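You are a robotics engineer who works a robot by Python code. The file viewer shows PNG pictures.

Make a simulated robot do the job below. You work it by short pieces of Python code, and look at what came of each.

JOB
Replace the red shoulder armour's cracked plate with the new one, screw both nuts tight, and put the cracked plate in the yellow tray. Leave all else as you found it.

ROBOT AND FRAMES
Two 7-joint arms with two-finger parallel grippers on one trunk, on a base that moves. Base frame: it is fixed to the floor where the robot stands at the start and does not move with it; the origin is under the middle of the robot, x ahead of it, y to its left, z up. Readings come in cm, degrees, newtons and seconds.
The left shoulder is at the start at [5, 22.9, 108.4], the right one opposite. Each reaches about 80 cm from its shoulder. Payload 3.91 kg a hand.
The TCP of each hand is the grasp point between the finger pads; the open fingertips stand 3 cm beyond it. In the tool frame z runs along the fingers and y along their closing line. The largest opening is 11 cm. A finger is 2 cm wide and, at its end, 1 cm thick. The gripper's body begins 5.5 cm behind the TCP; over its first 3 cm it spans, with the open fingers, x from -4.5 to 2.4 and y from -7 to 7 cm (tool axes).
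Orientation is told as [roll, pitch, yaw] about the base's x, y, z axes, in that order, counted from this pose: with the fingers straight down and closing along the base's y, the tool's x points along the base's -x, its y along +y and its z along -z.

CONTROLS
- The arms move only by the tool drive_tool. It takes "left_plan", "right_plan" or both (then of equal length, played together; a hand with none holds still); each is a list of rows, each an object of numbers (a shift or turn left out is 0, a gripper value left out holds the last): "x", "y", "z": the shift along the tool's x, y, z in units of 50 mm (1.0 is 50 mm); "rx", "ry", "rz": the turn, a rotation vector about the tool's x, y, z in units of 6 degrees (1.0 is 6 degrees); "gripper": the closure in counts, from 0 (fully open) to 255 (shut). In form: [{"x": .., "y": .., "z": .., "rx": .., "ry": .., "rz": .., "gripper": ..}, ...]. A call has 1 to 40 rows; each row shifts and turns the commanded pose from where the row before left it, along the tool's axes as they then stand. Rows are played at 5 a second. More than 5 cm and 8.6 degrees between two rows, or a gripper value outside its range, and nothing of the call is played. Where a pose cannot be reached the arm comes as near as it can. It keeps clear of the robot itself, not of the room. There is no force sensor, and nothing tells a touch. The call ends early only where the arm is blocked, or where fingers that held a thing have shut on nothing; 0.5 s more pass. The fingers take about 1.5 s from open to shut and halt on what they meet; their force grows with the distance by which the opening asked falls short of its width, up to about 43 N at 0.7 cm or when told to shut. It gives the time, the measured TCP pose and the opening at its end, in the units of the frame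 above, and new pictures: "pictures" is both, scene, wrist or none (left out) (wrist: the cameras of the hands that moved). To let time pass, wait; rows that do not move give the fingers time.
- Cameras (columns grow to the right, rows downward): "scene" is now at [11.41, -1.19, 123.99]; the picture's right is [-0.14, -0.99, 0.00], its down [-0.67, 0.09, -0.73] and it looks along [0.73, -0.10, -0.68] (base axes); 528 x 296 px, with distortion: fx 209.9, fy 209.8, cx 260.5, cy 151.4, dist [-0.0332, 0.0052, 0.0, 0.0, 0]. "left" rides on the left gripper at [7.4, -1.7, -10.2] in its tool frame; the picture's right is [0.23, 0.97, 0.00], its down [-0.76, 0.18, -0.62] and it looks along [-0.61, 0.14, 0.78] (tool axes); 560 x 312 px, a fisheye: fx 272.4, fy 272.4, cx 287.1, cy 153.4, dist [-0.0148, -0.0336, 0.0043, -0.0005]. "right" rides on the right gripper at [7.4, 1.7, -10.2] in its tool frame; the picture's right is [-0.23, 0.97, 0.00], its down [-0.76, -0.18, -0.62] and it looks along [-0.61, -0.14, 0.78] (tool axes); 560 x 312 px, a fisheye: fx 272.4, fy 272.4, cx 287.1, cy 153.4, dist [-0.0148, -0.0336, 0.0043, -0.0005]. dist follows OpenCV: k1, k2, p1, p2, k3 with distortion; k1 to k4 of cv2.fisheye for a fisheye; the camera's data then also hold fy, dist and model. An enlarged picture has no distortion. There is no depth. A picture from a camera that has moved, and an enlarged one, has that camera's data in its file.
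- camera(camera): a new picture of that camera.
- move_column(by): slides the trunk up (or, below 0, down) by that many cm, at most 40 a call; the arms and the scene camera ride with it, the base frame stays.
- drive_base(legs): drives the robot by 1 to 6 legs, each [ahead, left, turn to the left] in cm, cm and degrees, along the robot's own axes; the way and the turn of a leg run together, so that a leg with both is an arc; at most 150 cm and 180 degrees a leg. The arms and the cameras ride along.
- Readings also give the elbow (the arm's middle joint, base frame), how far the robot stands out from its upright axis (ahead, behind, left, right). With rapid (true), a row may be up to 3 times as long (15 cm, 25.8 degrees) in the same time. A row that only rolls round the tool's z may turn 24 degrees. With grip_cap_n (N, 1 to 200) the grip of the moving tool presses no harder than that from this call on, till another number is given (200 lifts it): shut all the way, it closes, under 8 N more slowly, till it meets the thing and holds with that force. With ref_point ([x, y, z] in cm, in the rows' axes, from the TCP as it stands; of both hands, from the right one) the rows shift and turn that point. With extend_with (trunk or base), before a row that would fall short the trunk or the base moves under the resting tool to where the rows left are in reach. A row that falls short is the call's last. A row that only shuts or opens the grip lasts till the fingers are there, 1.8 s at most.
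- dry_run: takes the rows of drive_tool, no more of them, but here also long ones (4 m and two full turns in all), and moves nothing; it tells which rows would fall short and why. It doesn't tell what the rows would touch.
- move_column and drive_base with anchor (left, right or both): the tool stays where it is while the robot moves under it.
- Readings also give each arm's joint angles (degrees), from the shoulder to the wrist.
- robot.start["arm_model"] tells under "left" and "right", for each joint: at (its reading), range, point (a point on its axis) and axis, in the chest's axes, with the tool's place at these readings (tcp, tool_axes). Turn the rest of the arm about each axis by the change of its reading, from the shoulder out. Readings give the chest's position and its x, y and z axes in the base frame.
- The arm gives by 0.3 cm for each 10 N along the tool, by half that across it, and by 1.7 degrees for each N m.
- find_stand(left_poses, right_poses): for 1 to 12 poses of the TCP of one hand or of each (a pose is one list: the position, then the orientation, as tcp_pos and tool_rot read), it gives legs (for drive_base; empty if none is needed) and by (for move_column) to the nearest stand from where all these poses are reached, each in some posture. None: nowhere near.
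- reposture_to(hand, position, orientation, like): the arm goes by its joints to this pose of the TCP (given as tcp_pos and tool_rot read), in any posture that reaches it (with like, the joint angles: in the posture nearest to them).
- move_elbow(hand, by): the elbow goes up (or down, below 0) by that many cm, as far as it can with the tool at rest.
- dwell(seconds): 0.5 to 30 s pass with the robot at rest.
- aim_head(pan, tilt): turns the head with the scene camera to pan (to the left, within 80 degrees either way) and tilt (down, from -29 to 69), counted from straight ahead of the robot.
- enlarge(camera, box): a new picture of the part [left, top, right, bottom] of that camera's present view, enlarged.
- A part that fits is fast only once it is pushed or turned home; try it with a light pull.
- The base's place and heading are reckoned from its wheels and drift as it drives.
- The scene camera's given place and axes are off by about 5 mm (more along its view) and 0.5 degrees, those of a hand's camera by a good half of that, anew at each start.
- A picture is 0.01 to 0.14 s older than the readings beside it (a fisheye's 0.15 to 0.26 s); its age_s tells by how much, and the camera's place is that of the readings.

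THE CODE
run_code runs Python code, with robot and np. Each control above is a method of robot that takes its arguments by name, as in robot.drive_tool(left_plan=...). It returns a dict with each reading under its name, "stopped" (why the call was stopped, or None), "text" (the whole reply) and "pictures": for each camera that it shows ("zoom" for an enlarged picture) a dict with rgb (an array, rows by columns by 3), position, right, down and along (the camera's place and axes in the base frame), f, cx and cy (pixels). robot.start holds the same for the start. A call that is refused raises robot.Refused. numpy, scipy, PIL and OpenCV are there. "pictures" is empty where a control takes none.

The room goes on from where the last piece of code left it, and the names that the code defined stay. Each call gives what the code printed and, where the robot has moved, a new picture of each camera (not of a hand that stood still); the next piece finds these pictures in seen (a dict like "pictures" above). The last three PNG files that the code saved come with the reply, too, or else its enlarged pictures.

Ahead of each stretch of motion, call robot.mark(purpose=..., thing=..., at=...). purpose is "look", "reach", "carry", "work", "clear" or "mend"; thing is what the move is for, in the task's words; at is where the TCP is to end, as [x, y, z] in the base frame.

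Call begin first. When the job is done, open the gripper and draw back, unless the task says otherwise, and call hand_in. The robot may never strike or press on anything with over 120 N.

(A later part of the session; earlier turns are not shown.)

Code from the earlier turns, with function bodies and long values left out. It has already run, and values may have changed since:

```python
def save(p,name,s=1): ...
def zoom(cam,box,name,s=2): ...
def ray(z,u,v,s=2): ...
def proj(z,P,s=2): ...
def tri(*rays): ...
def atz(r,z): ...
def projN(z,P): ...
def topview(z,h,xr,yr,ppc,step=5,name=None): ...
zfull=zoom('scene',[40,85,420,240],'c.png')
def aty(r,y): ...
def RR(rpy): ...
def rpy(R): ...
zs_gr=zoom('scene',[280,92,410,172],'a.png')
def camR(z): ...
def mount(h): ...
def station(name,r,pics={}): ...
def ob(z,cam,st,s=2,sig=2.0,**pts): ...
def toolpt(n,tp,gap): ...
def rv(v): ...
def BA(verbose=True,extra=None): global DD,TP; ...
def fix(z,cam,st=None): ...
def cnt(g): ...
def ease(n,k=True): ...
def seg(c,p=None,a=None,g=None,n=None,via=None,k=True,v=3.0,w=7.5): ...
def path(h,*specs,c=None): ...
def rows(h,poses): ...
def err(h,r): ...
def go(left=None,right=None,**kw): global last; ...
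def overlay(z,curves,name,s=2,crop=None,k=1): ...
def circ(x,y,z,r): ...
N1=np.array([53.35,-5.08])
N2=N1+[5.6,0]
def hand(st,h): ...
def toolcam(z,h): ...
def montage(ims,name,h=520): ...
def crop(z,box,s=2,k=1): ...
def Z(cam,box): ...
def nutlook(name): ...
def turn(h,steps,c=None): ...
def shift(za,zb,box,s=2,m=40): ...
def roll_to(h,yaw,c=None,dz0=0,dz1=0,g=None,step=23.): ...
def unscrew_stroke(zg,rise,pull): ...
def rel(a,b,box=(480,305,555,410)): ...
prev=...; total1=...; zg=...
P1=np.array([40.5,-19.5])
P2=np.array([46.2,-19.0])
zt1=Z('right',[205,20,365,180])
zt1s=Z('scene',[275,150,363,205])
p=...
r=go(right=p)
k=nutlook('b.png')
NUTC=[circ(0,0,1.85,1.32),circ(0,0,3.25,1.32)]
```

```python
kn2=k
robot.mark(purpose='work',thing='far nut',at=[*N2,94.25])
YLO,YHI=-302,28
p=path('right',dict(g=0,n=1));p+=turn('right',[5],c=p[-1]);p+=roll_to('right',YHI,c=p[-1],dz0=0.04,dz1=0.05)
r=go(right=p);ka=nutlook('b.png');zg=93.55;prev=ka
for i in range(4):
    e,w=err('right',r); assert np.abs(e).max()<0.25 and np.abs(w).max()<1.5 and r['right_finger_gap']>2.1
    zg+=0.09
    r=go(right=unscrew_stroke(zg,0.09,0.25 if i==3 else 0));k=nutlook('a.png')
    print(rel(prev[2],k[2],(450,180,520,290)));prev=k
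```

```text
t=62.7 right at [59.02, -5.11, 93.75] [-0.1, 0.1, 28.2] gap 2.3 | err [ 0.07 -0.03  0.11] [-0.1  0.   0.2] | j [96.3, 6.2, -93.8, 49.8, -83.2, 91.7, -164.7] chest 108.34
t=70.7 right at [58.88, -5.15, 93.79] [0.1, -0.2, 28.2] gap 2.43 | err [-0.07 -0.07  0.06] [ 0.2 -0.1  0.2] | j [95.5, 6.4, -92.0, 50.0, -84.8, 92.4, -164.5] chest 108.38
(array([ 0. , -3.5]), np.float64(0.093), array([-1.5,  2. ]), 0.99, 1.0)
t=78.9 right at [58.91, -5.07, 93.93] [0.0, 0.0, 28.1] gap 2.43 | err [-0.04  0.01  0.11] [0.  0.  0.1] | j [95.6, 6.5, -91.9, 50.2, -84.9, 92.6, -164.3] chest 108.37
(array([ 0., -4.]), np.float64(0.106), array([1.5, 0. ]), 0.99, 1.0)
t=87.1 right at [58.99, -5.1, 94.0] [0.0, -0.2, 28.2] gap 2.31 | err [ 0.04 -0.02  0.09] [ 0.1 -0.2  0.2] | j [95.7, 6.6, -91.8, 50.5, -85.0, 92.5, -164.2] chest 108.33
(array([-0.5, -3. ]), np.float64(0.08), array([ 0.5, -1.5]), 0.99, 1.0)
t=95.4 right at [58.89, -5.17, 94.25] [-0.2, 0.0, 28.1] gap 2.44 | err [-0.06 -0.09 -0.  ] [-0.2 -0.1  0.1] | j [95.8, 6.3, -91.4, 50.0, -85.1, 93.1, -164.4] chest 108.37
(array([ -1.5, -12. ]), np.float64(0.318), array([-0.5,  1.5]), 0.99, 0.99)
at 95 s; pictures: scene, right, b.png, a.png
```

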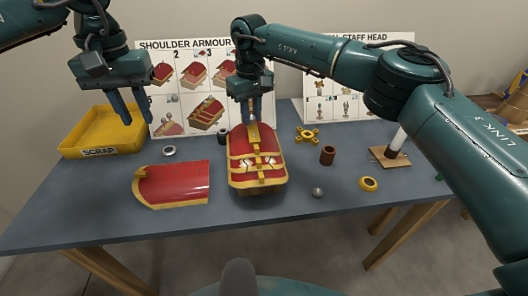

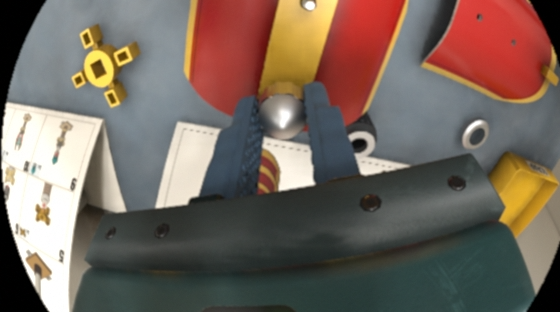

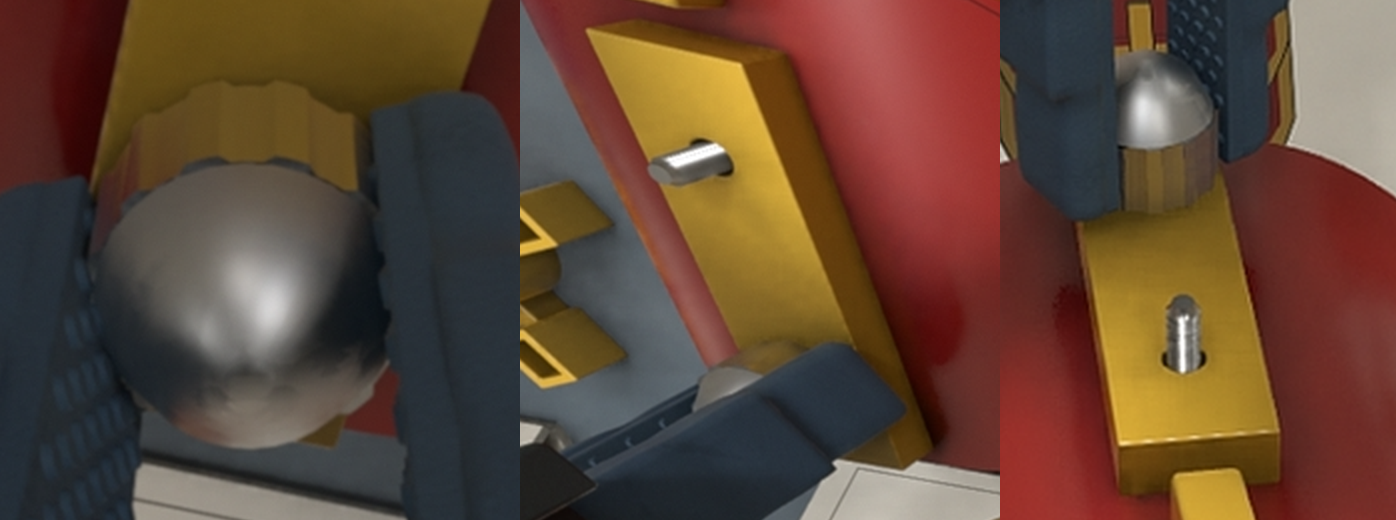

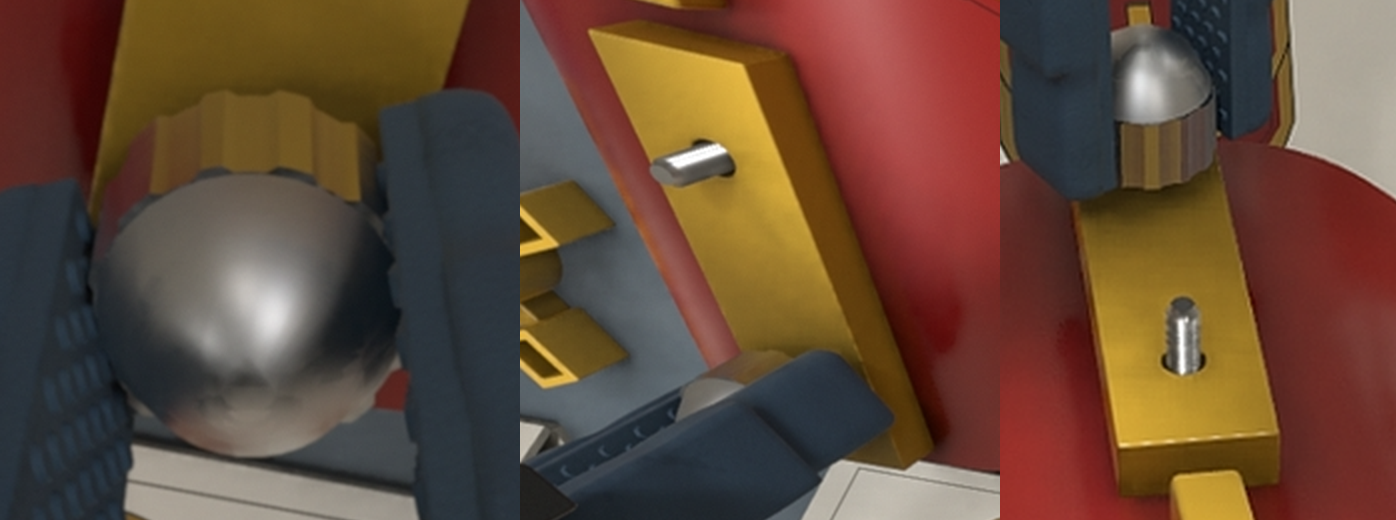

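```python
robot.mark(purpose='carry',thing='far nut',at=[*P2,83.1])
r=go(right=path('right',dict(p=[*N2,96.6],a=24,n=3)));kst2=nutlook('b.png')
assert r['right_finger_gap']>2 and abs(err('right',r)[0][2])<0.2
p=path('right',dict(p=[*P2,84.6],a=0,n=11,via=[[56,-10,98],[47,-19,98],[*P2,91]]),dict(p=[*P2,83.1],n=3))
r=go(right=p)
zt2=Z('right',[205,20,365,180]);zt2s=Z('scene',[275,150,363,205]);montage([crop(zt2,(300,400,820,920)),crop(zt2s,(0,0,1056,592))],'a.png')
```

```text
t=96.4 right at [58.93, -5.02, 96.68] [-0.1, 0.0, 23.9] gap 2.44 | err [-0.02  0.06  0.08] [-0.1 -0.  -0.1] | j [98.0, 5.6, -90.6, 48.5, -84.2, 95.4, -160.8] chest 108.37
t=99.7 right at [46.18, -19.07, 83.19] [0.0, 0.1, 0.0] gap 2.44 | err [-0.02 -0.07  0.09] [0.  0.1 0. ] | j [88.6, 43.7, -99.4, 101.0, -92.8, 80.1, -122.2] chest 108.38
at 100 s; pictures: scene, right, b.png, a.png
```

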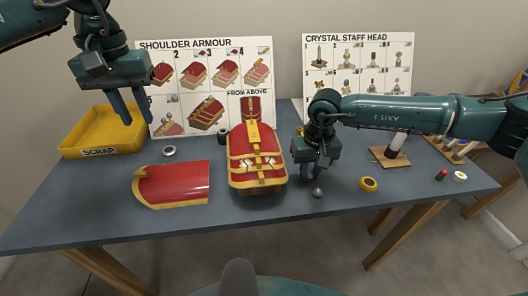

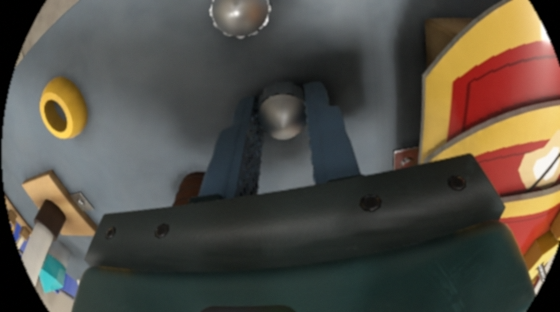

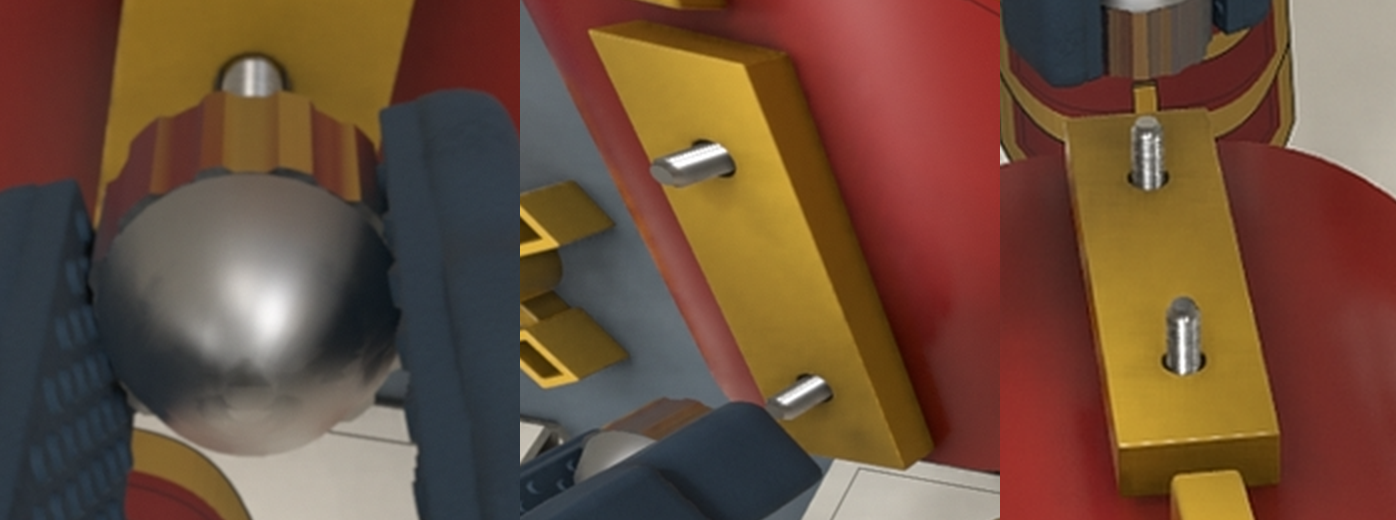

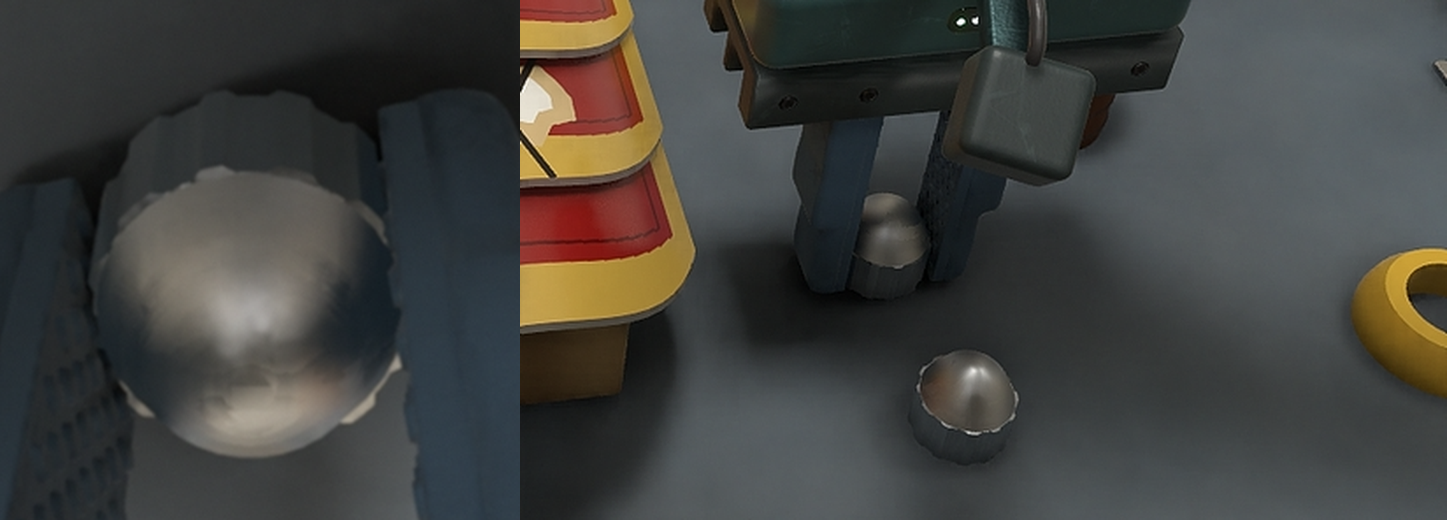

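```python
BAR=np.array([56.15,-5.08])
robot.mark(purpose='clear',thing='far nut',at=[*P2,86.5])
go(right=path('right',dict(g=3.8,n=1),dict(p=[*P2,86.5],n=2)))
robot.mark(purpose='reach',thing='clamp bar',at=[*BAR,92.3])
p=path('right',dict(p=[*BAR,95.5],a=0,g=4.0,n=10,via=[[*P2,96],[52,-10,99],[*BAR,99]]),dict(p=[*BAR,92.3],n=4))
r=go(right=p)
def barlook(name):
    a=Z('right',[195,0,385,190]);b=Z('left',[45,10,150,130]);c=Z('scene',[215,100,300,150])
    montage([crop(a,(150,0,970,1120)),crop(b,(280,450,860,1030)),crop(c,(320,60,680,590),k=2)],name,h=640);return a,b,c
kb0=barlook('a.png')
```

```text
t=101.0 right at [46.06, -18.96, 86.56] [0.0, 0.1, 0.0] gap 3.85 | err [-0.14  0.04  0.06] [0.  0.1 0. ] | j [91.7, 44.3, -97.3, 102.1, -90.0, 83.8, -122.2] chest 108.38
t=104.2 right at [56.19, -4.99, 92.4] [0.0, 0.1, 0.0] gap 3.85 | err [0.04 0.09 0.1 ] [0.  0.1 0. ] | j [95.4, 11.3, -93.7, 62.2, -83.9, 90.2, -129.2] chest 108.37
at 104 s; pictures: scene, right, a.png
```

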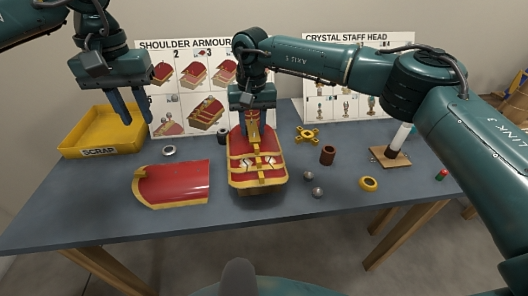

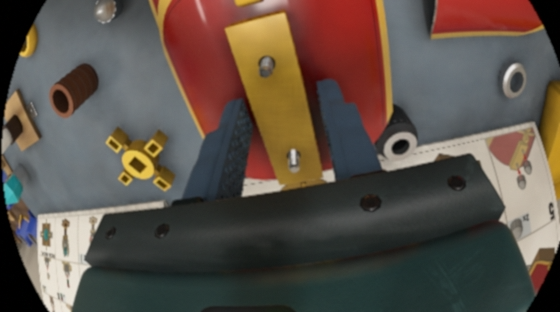

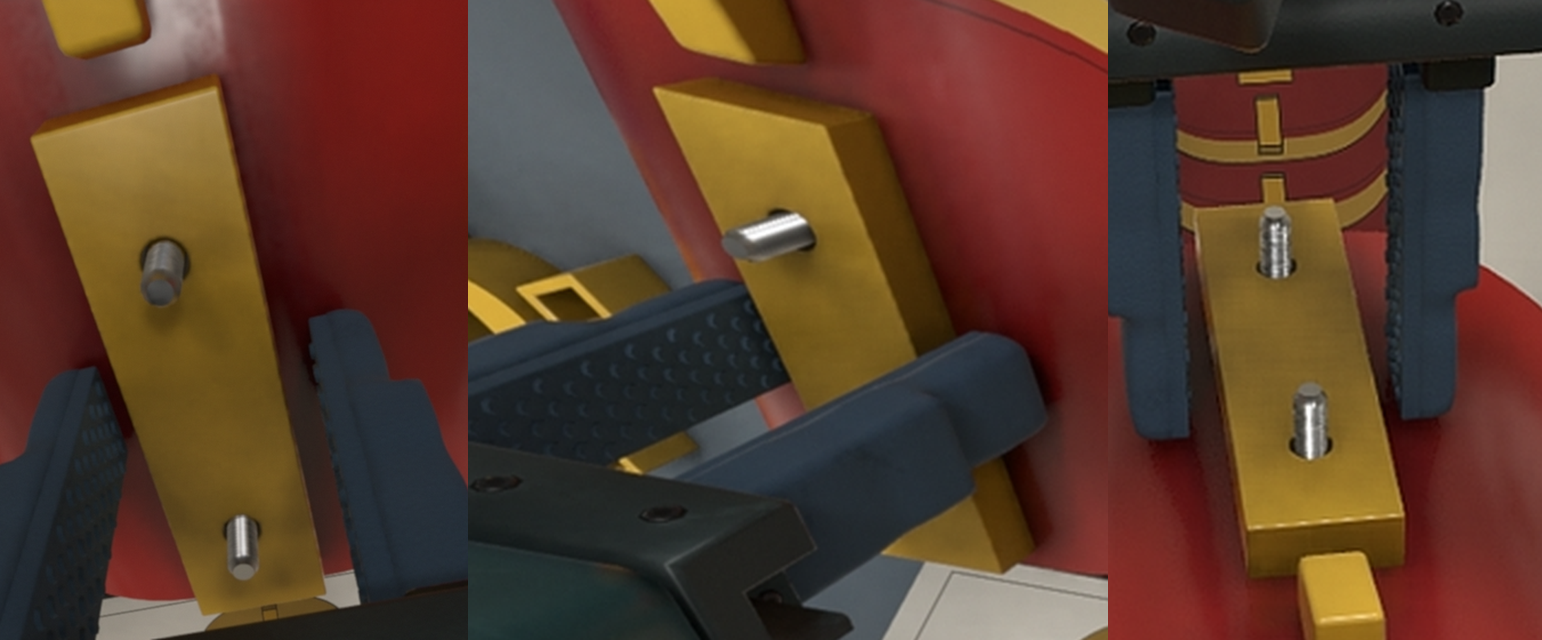

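```python
robot.mark(purpose='carry',thing='clamp bar',at=[*BAR,95.5])
go(right=path('right',dict(g=0,n=1)));kb1=barlook('a.png')
r=go(right=path('right',dict(p=[*BAR,95.5],n=5)));kb2=barlook('b.png');save(kb2[0],'c.png',2)
```

```text
t=104.8 right at [56.18, -4.99, 92.4] [0.0, 0.1, 0.0] gap 2.68 | err [0.03 0.09 0.1 ] [0.  0.1 0. ] | j [95.4, 11.3, -93.7, 62.2, -83.9, 90.2, -129.2] chest 108.37
t=106.2 right at [56.11, -5.11, 95.52] [0.0, 0.1, 0.0] gap 2.68 | err [-0.04 -0.03  0.02] [0.  0.1 0. ] | j [98.2, 10.9, -92.3, 60.9, -82.4, 93.4, -129.8] chest 108.37
at 106 s; pictures: scene, right, a.png, b.png, c.png
```

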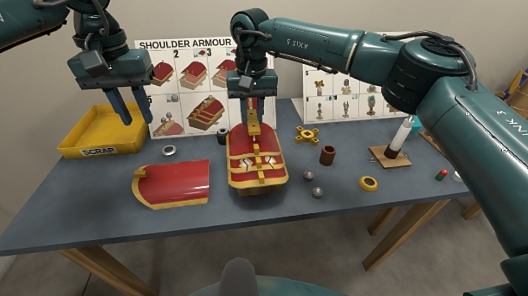

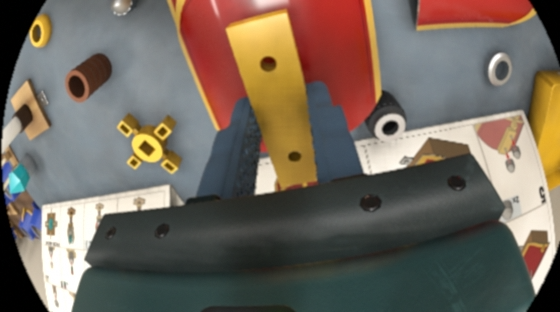

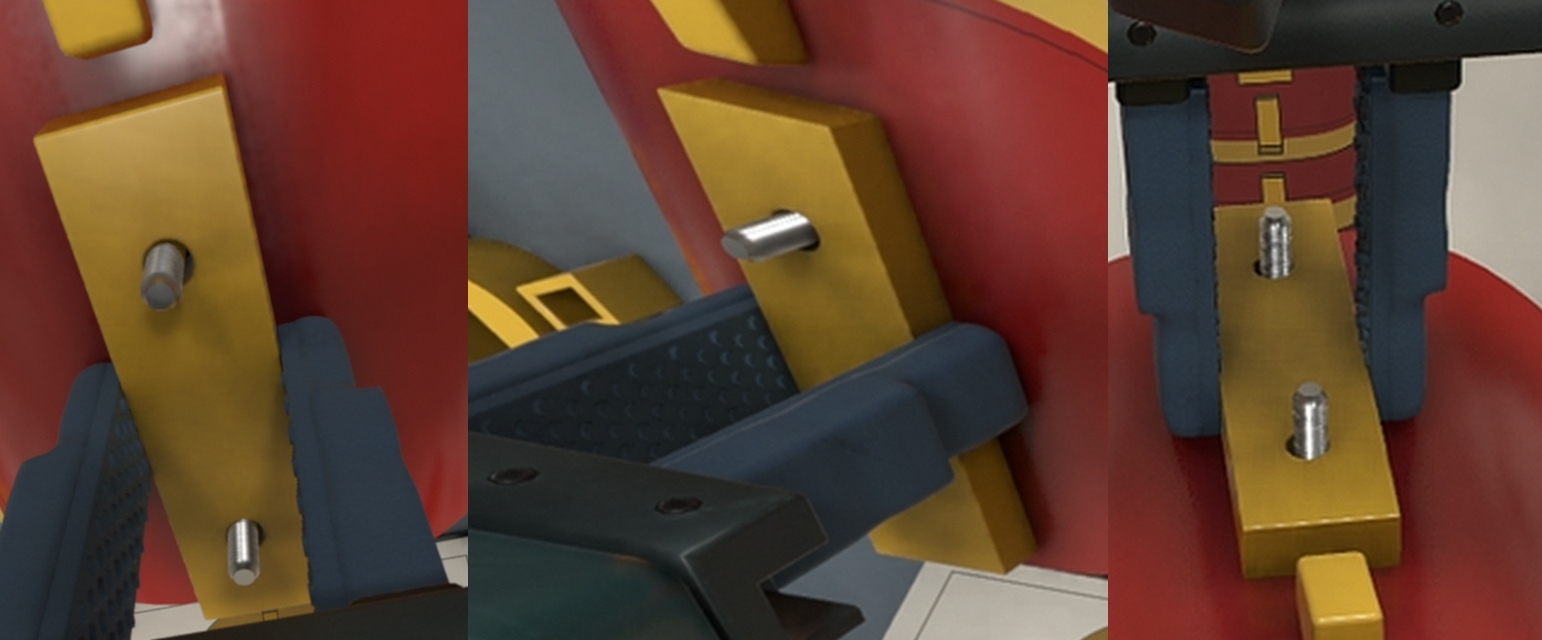

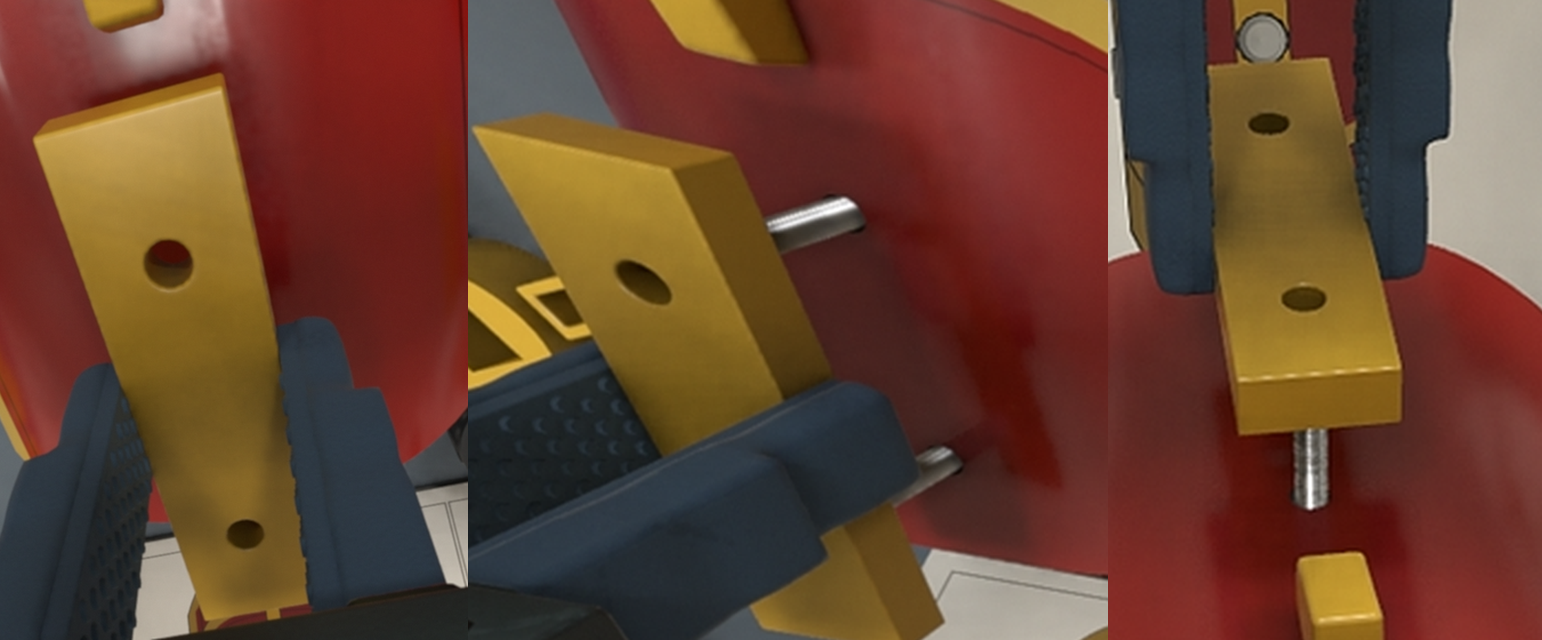

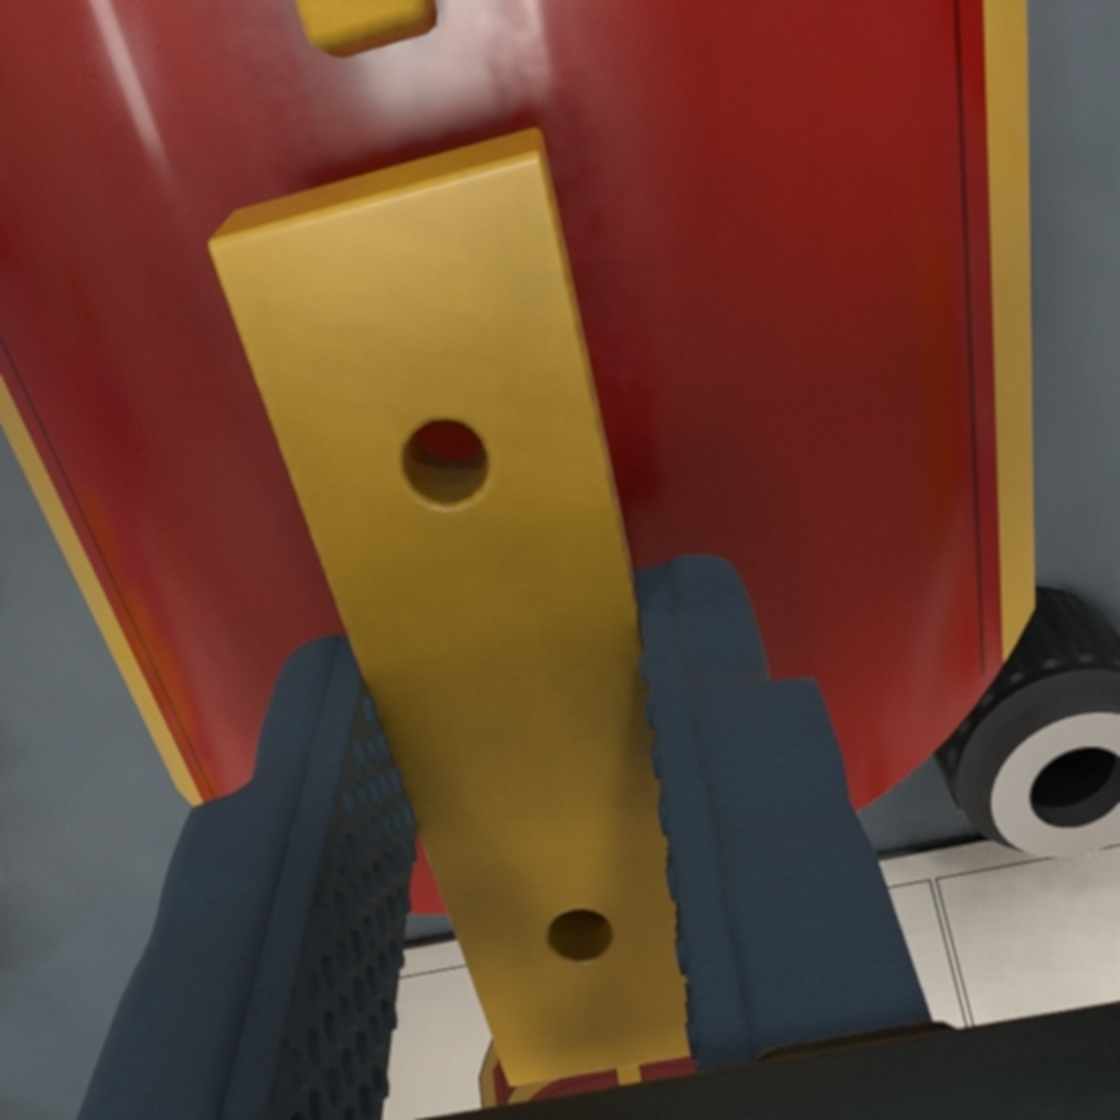

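```python
G=fix(zs_gr,'scene','s0');F=fix(zfull,'scene','s0')
bc=atz(ray(G,378,547),79.95);yr=atz(ray(F,882,352),80.6);print('brown front',bc,'ring left',yr,'edge',atz(ray(F,850,419),79.95))
PB=np.array([42.6,-26.0]);assert bc[0]>PB[0]+6 and yr[1]<PB[1]-4.5
robot.mark(purpose='carry',thing='clamp bar',at=[*PB,83.05])
p=path('right',dict(p=[*PB,85.0],n=12,via=[[54,-10,97.5],[42,-24,98],[*PB,93]]),dict(p=[*PB,83.05],n=3))
r=go(right=p)
zt3=Z('right',[195,0,385,190]);zt3s=Z('scene',[290,145,390,205]);montage([crop(zt3,(150,0,970,1120)),crop(zt3s,(0,0,1056,592))],'a.png')
zA=zoom('scene',[215,115,300,165],'b.png');zAl=zoom('left',[45,10,150,130],'c.png')
```

```text
brown front [ 49.84 -25.43  79.95] ring left [ 42.03 -31.45  80.6 ] edge [ 35.74 -25.39  79.95]
t=109.5 right at [42.61, -26.03, 83.16] [0.0, 0.2, 0.0] gap 2.68 | err [ 0.01 -0.03  0.11] [0.  0.2 0. ] | j [89.2, 58.1, -100.5, 109.9, -94.0, 79.8, -127.6] chest 108.36
at 110 s; pictures: scene, right, a.png, b.png, c.png
```

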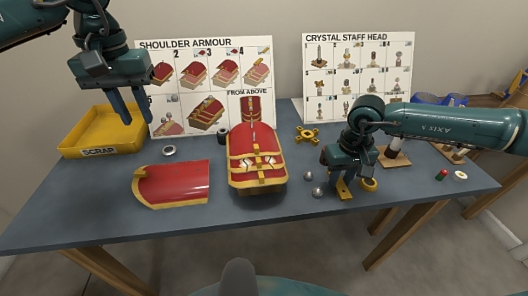

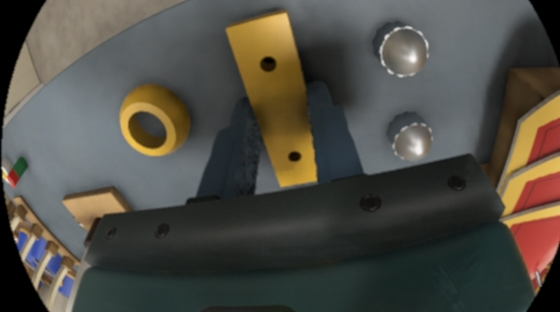

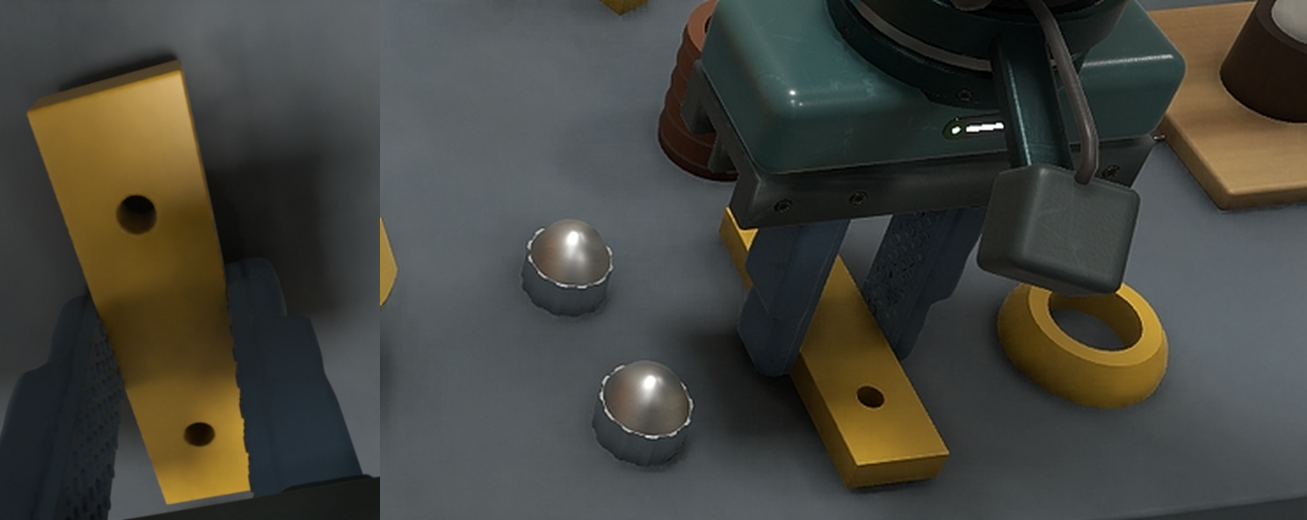

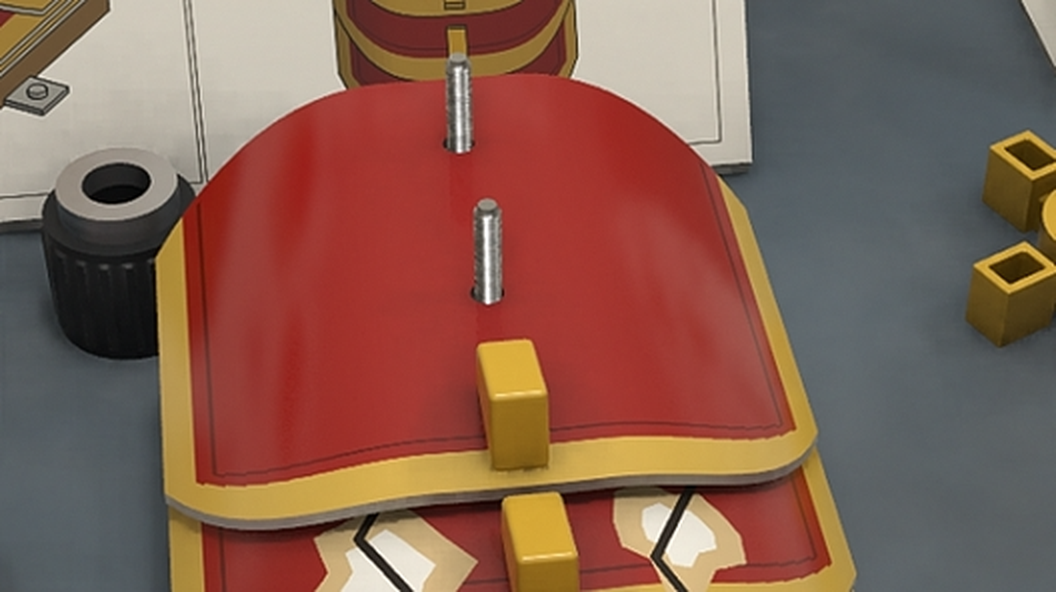

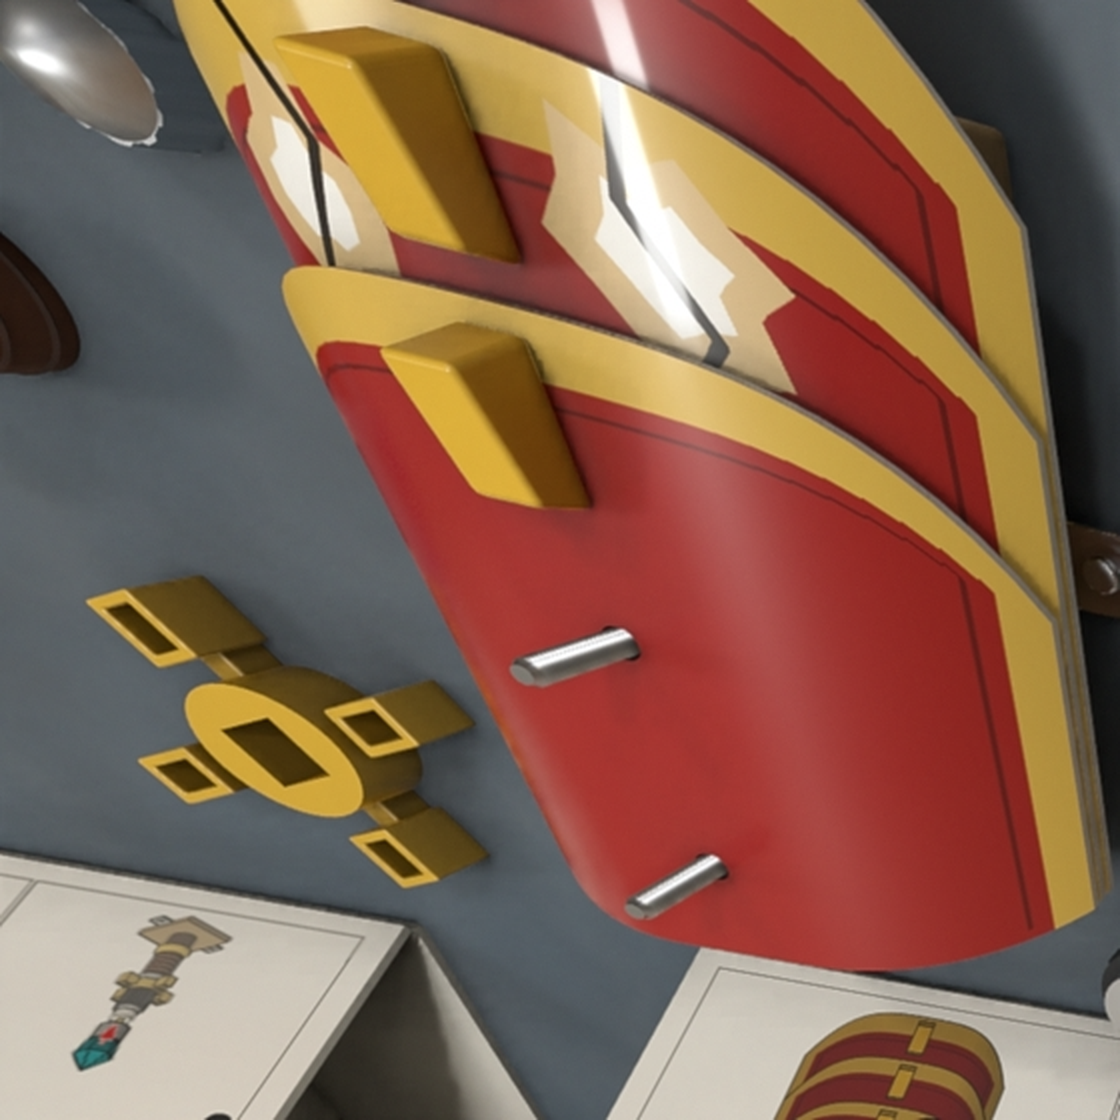

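```python
A=fix(zA,'scene');L=fix(zAl,'left')
S1=tri(ray(A,486,204),ray(L,520,670));S2=tri(ray(A,457,58),ray(L,634,908));print(S1,S2)
print('holes',tri(ray(A,488,293),ray(L,623,643)),tri(ray(A,459,144),ray(L,712,867)))
print('tab FL top',tri(ray(A,491,396),ray(L,456,369)),'BL top',tri(ray(A,478,343),ray(L,540,507)),'FR',tri(ray(A,547,392),ray(L,381,350)))
TT=np.array([49.05,-5.16])
robot.mark(purpose='clear',thing='clamp bar',at=[*PB,86.0])
go(right=path('right',dict(g=3.8,n=1),dict(p=[*PB,86.0],n=2)))
robot.mark(purpose='reach',thing='top plate',at=[*TT,92.25])
p=path('right',dict(p=[*TT,95.3],g=2.6,n=11,via=[[*PB,95],[46,-12,98],[*TT,98.5]]),dict(p=[*TT,92.25],n=4))
r=go(right=p)
def platelook(name,h='right'):
    o='left' if h=='right' else 'right'
    a=Z(h,[195,0,385,190]);b=Z(o,OB[o]);c=Z('scene',[215,105,300,155])
    montage([crop(a,(150,300,970,1120)),crop(b,(200,250,1000,1050)),crop(c,(300,0,700,592),k=2)],name,h=600);return a,b,c
OB={'left':[45,10,150,130]}
kt0=platelook('a.png')
```

```text
(array([53.09, -5.08, 91.78]), array([0.01, 0.01])) (array([58.69, -5.09, 91.75]), array([0.01, 0.01]))
holes (array([53.23, -5.1 , 89.23]), array([0., 0.])) (array([58.82, -5.1 , 89.27]), array([0.04, 0.04]))
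tab FL top (array([47.9 , -4.53, 90.95]), array([0.02, 0.02])) BL top (array([50.18, -4.54, 90.43]), array([0., 0.])) FR (array([47.88, -5.66, 90.96]), array([0.01, 0.01]))
t=110.7 right at [42.55, -26.02, 86.17] [0.0, 0.1, 0.0] gap 3.79 | err [-0.05 -0.02  0.17] [0.  0.1 0. ] | j [92.1, 58.7, -98.4, 110.9, -91.2, 83.6, -127.7] chest 108.36
t=114.1 right at [49.0, -5.25, 92.39] [0.1, 0.0, -0.2] gap 2.56 | err [-0.05 -0.09  0.14] [ 0.1 -0.  -0.2] | j [96.3, 20.1, -93.2, 85.7, -84.0, 89.3, -114.5] chest 108.37
at 114 s; pictures: scene, right, a.png
```

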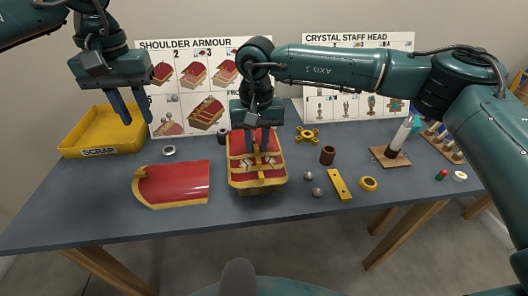

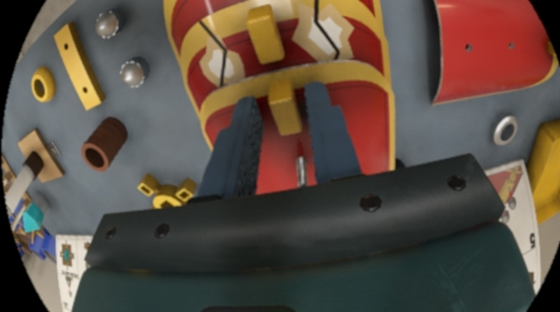

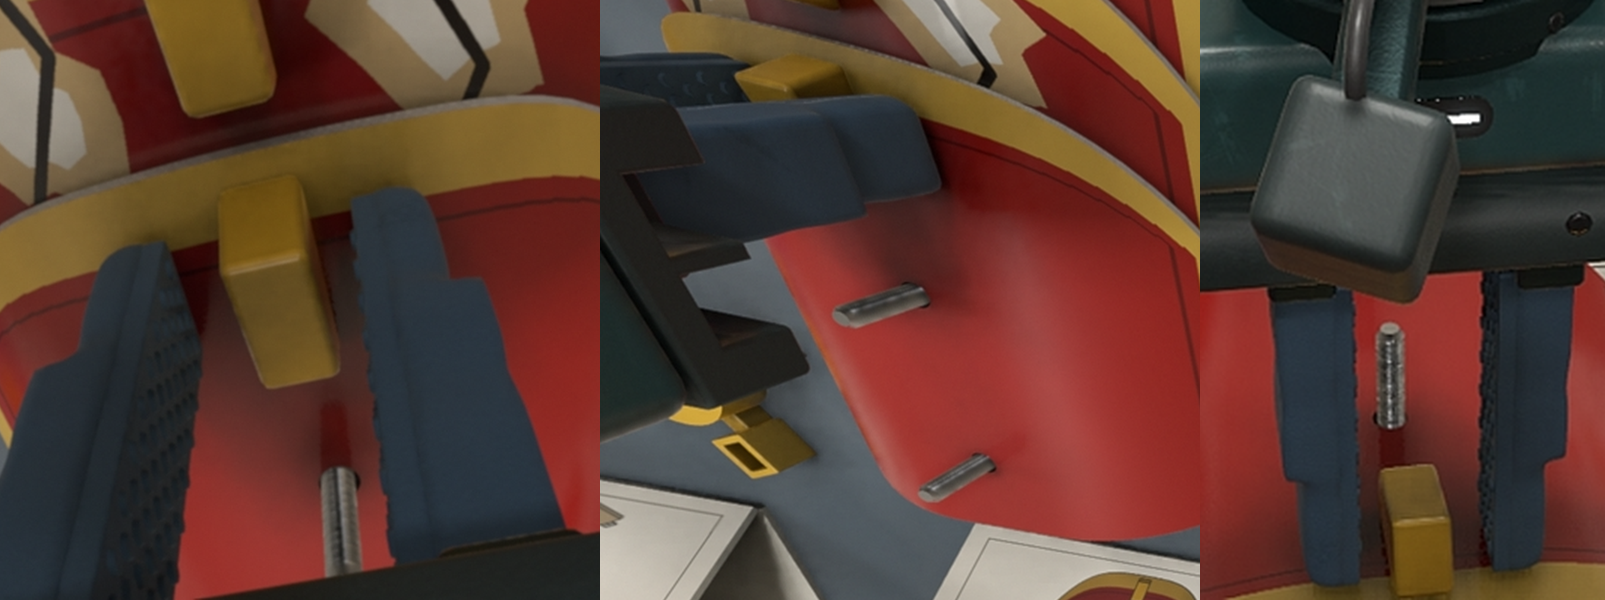

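```python
T=toolcam(kt0[0],'right')
for u,v,h in[(450,674,1.45),(573,646,1.45),(514,830,1.95),(613,807,1.95),(617,1075,0.6)]: print(atz(ray(T,u,v),h))
def box(x0,x1,y0,y1,z): return [[x0,y0,z],[x1,y0,z],[x1,y1,z],[x0,y1,z],[x0,y0,z]]
overlay(T,[[[1.15,-.6,1.42],[1.15,.6,1.42],[-1.15,.6,1.95],[-1.15,-.6,1.95],[1.15,-.6,1.42]],box(-.97,.97,-1.36,1.36,3),[[-4.25,0,3.2],[-4.25,0,.6]]],'a.png',crop=(300,480,800,1120),k=2)
```

```text
[ 1.05 -0.45  1.45]
[1.07 0.75 1.45]
[-1.17 -0.38  1.95]
[-1.13  0.72  1.95]
[-3.74  0.18  0.6 ]
at 114 s; pictures: a.png
```

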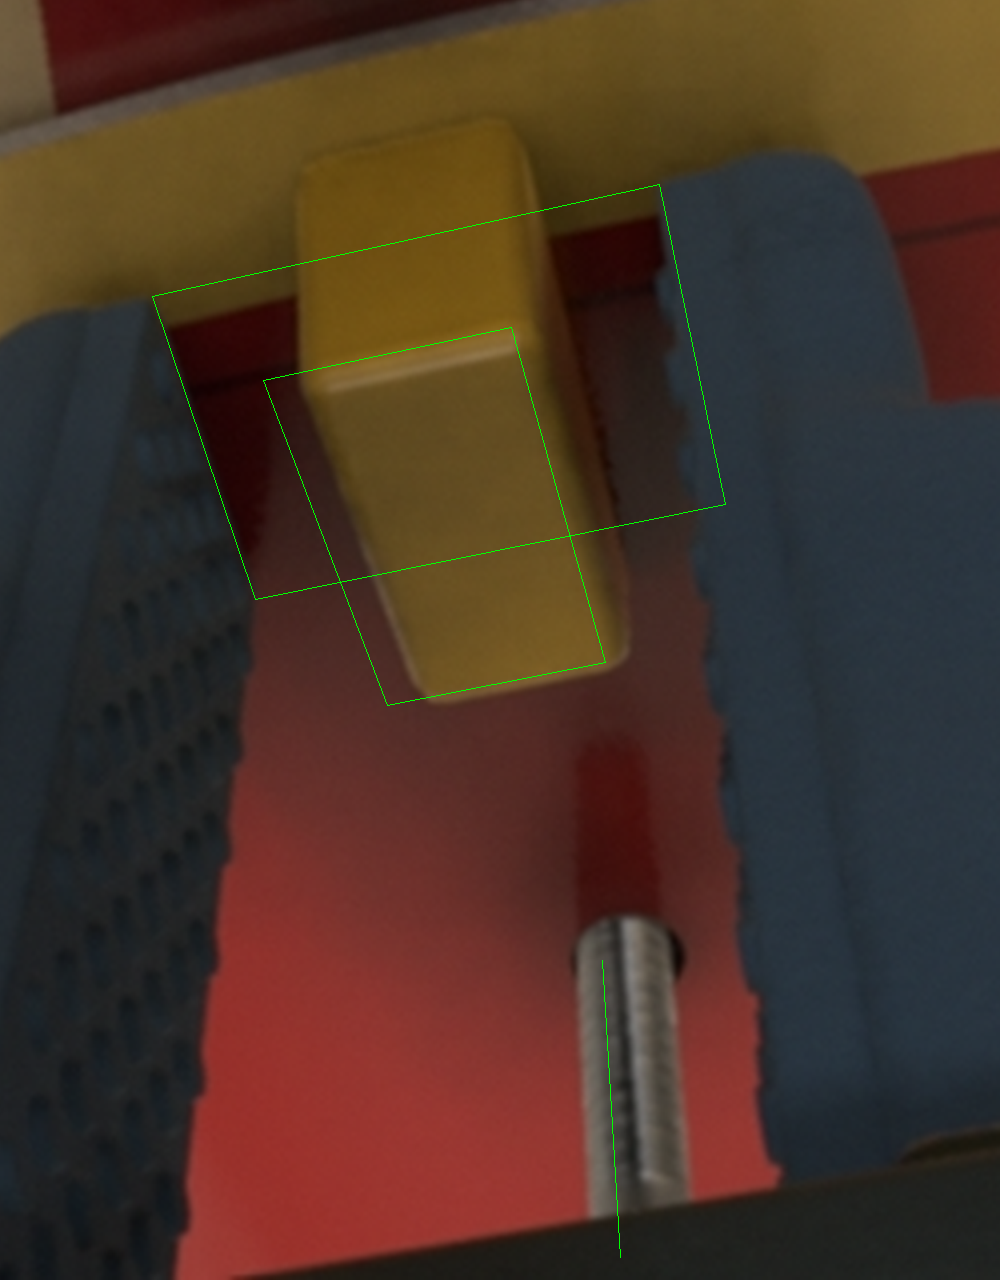

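```python
TT=np.array([49.07,-5.04])
robot.mark(purpose='reach',thing='top plate',at=[*TT,92.15])
go(right=path('right',dict(p=[*TT,92.15],g=2.0,n=1),dict(g=0,n=1)));kt1=platelook('a.png')
robot.mark(purpose='carry',thing='top plate',at=[*TT,95.7])
r=go(right=path('right',dict(p=[*TT,94.0],n=4)));kt2=platelook('b.png')
```

```text
t=114.7 right at [48.98, -5.09, 92.38] [0.0, 0.0, -0.2] gap 1.1 | err [-0.09 -0.05  0.23] [ 0.   0.  -0.2] | j [97.3, 19.8, -94.9, 85.5, -82.9, 88.2, -114.6] chest 108.42
t=116.0 right at [49.01, -5.19, 94.19] [0.1, 0.0, -0.2] gap 1.07 | err [-0.06 -0.15  0.19] [ 0.1 -0.  -0.2] | j [98.8, 19.8, -93.7, 85.0, -81.6, 90.0, -114.9] chest 108.41
at 116 s; pictures: scene, right, a.png, b.png
```

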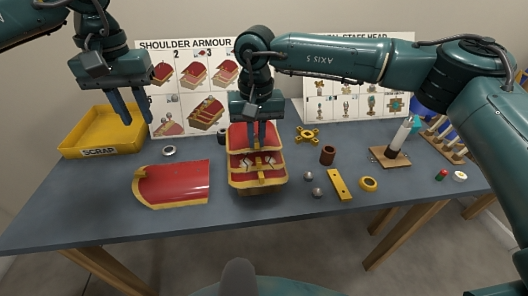

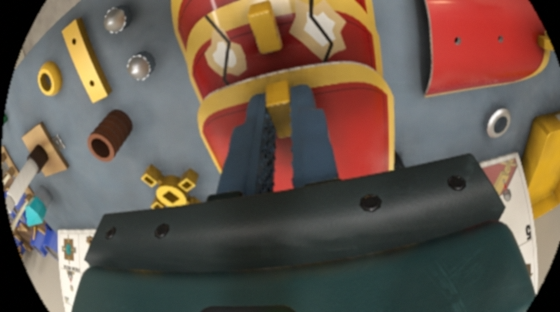

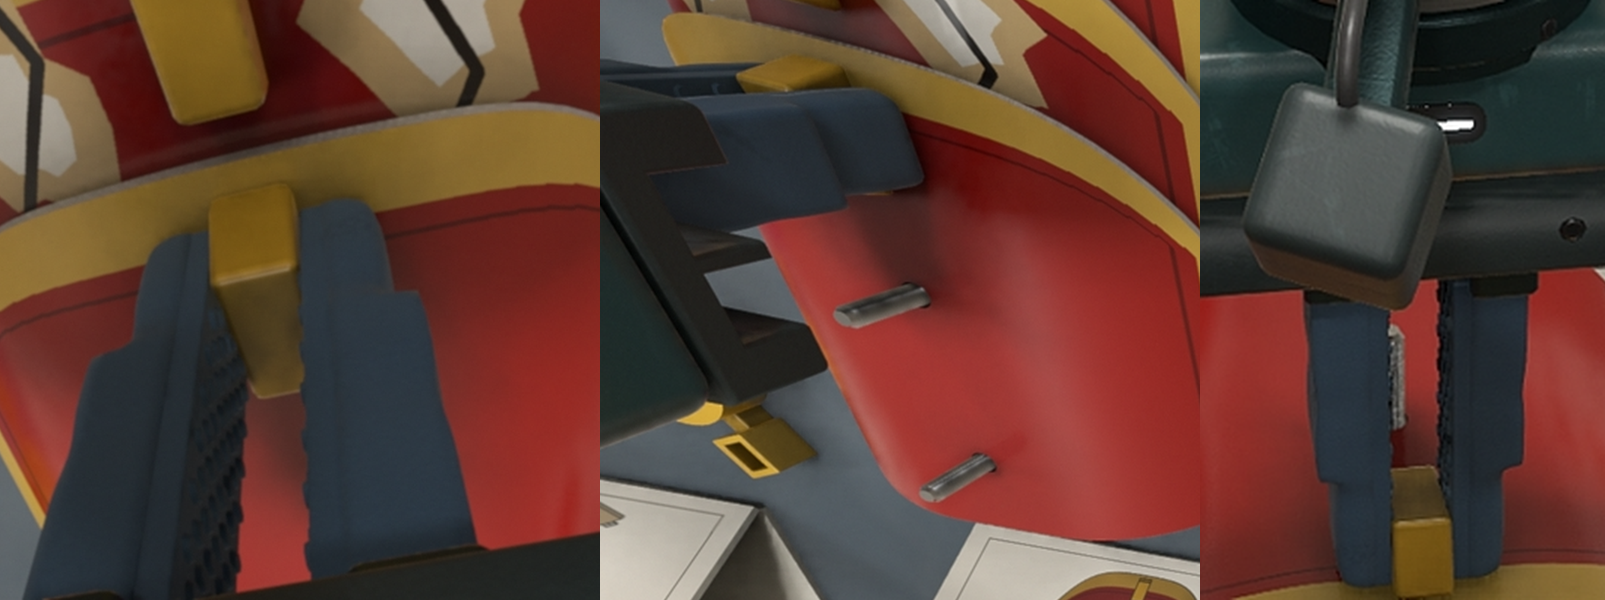

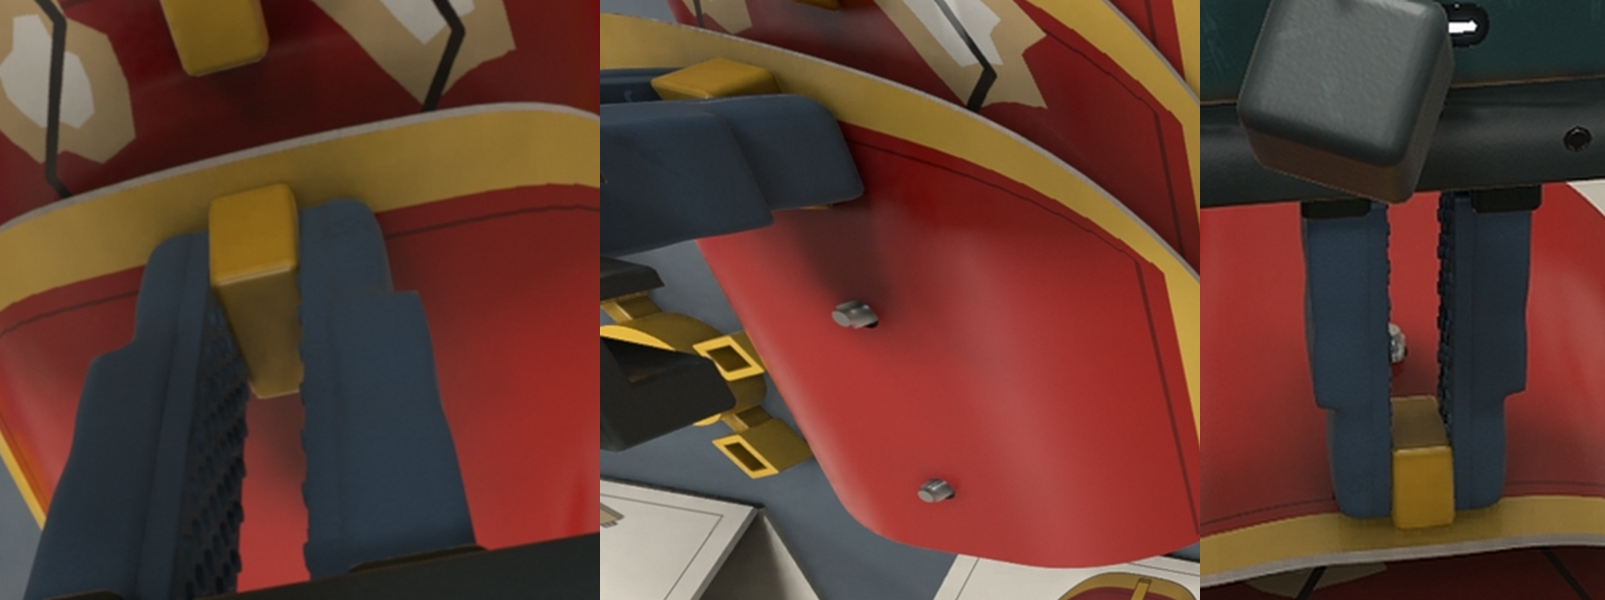

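```python
r=go(right=path('right',dict(p=[*TT,95.5],n=3)));kt3=platelook('a.png')
assert abs(err('right',r)[0][2])<0.3
s,q=shift(kt1[0],kt3[0],(650,480,950,640));print(s,q);assert np.abs(s).max()<4
HOLD=[49.5,-24,102]
robot.mark(purpose='carry',thing='top plate',at=HOLD)
r=go(right=path('right',dict(p=HOLD,n=10,via=[[*TT,99],[49.3,-12,101.5]])),pictures='both');station('s3',r,r['pictures'])
zB=zoom('scene',[215,115,300,165],'b.png');zBl=zoom('left',[45,10,150,130],'c.png')
```

```text
t=117.0 right at [48.98, -5.09, 95.67] [0.1, 0.1, -0.1] gap 1.07 | err [-0.09 -0.05  0.17] [ 0.1  0.1 -0.1] | j [100.1, 19.5, -92.8, 84.4, -80.5, 91.5, -115.1] chest 108.41
[-0.5  0.5] 1.0
t=119.5 right at [49.5, -23.99, 102.2] [0.1, 0.0, -0.2] gap 1.07 | err [0.   0.01 0.2 ] [ 0.1 -0.  -0.2] | j [105.0, 45.2, -88.5, 89.2, -79.3, 102.2, -134.5] chest 108.41
at 119 s; pictures: scene, right, a.png, b.png, c.png
```

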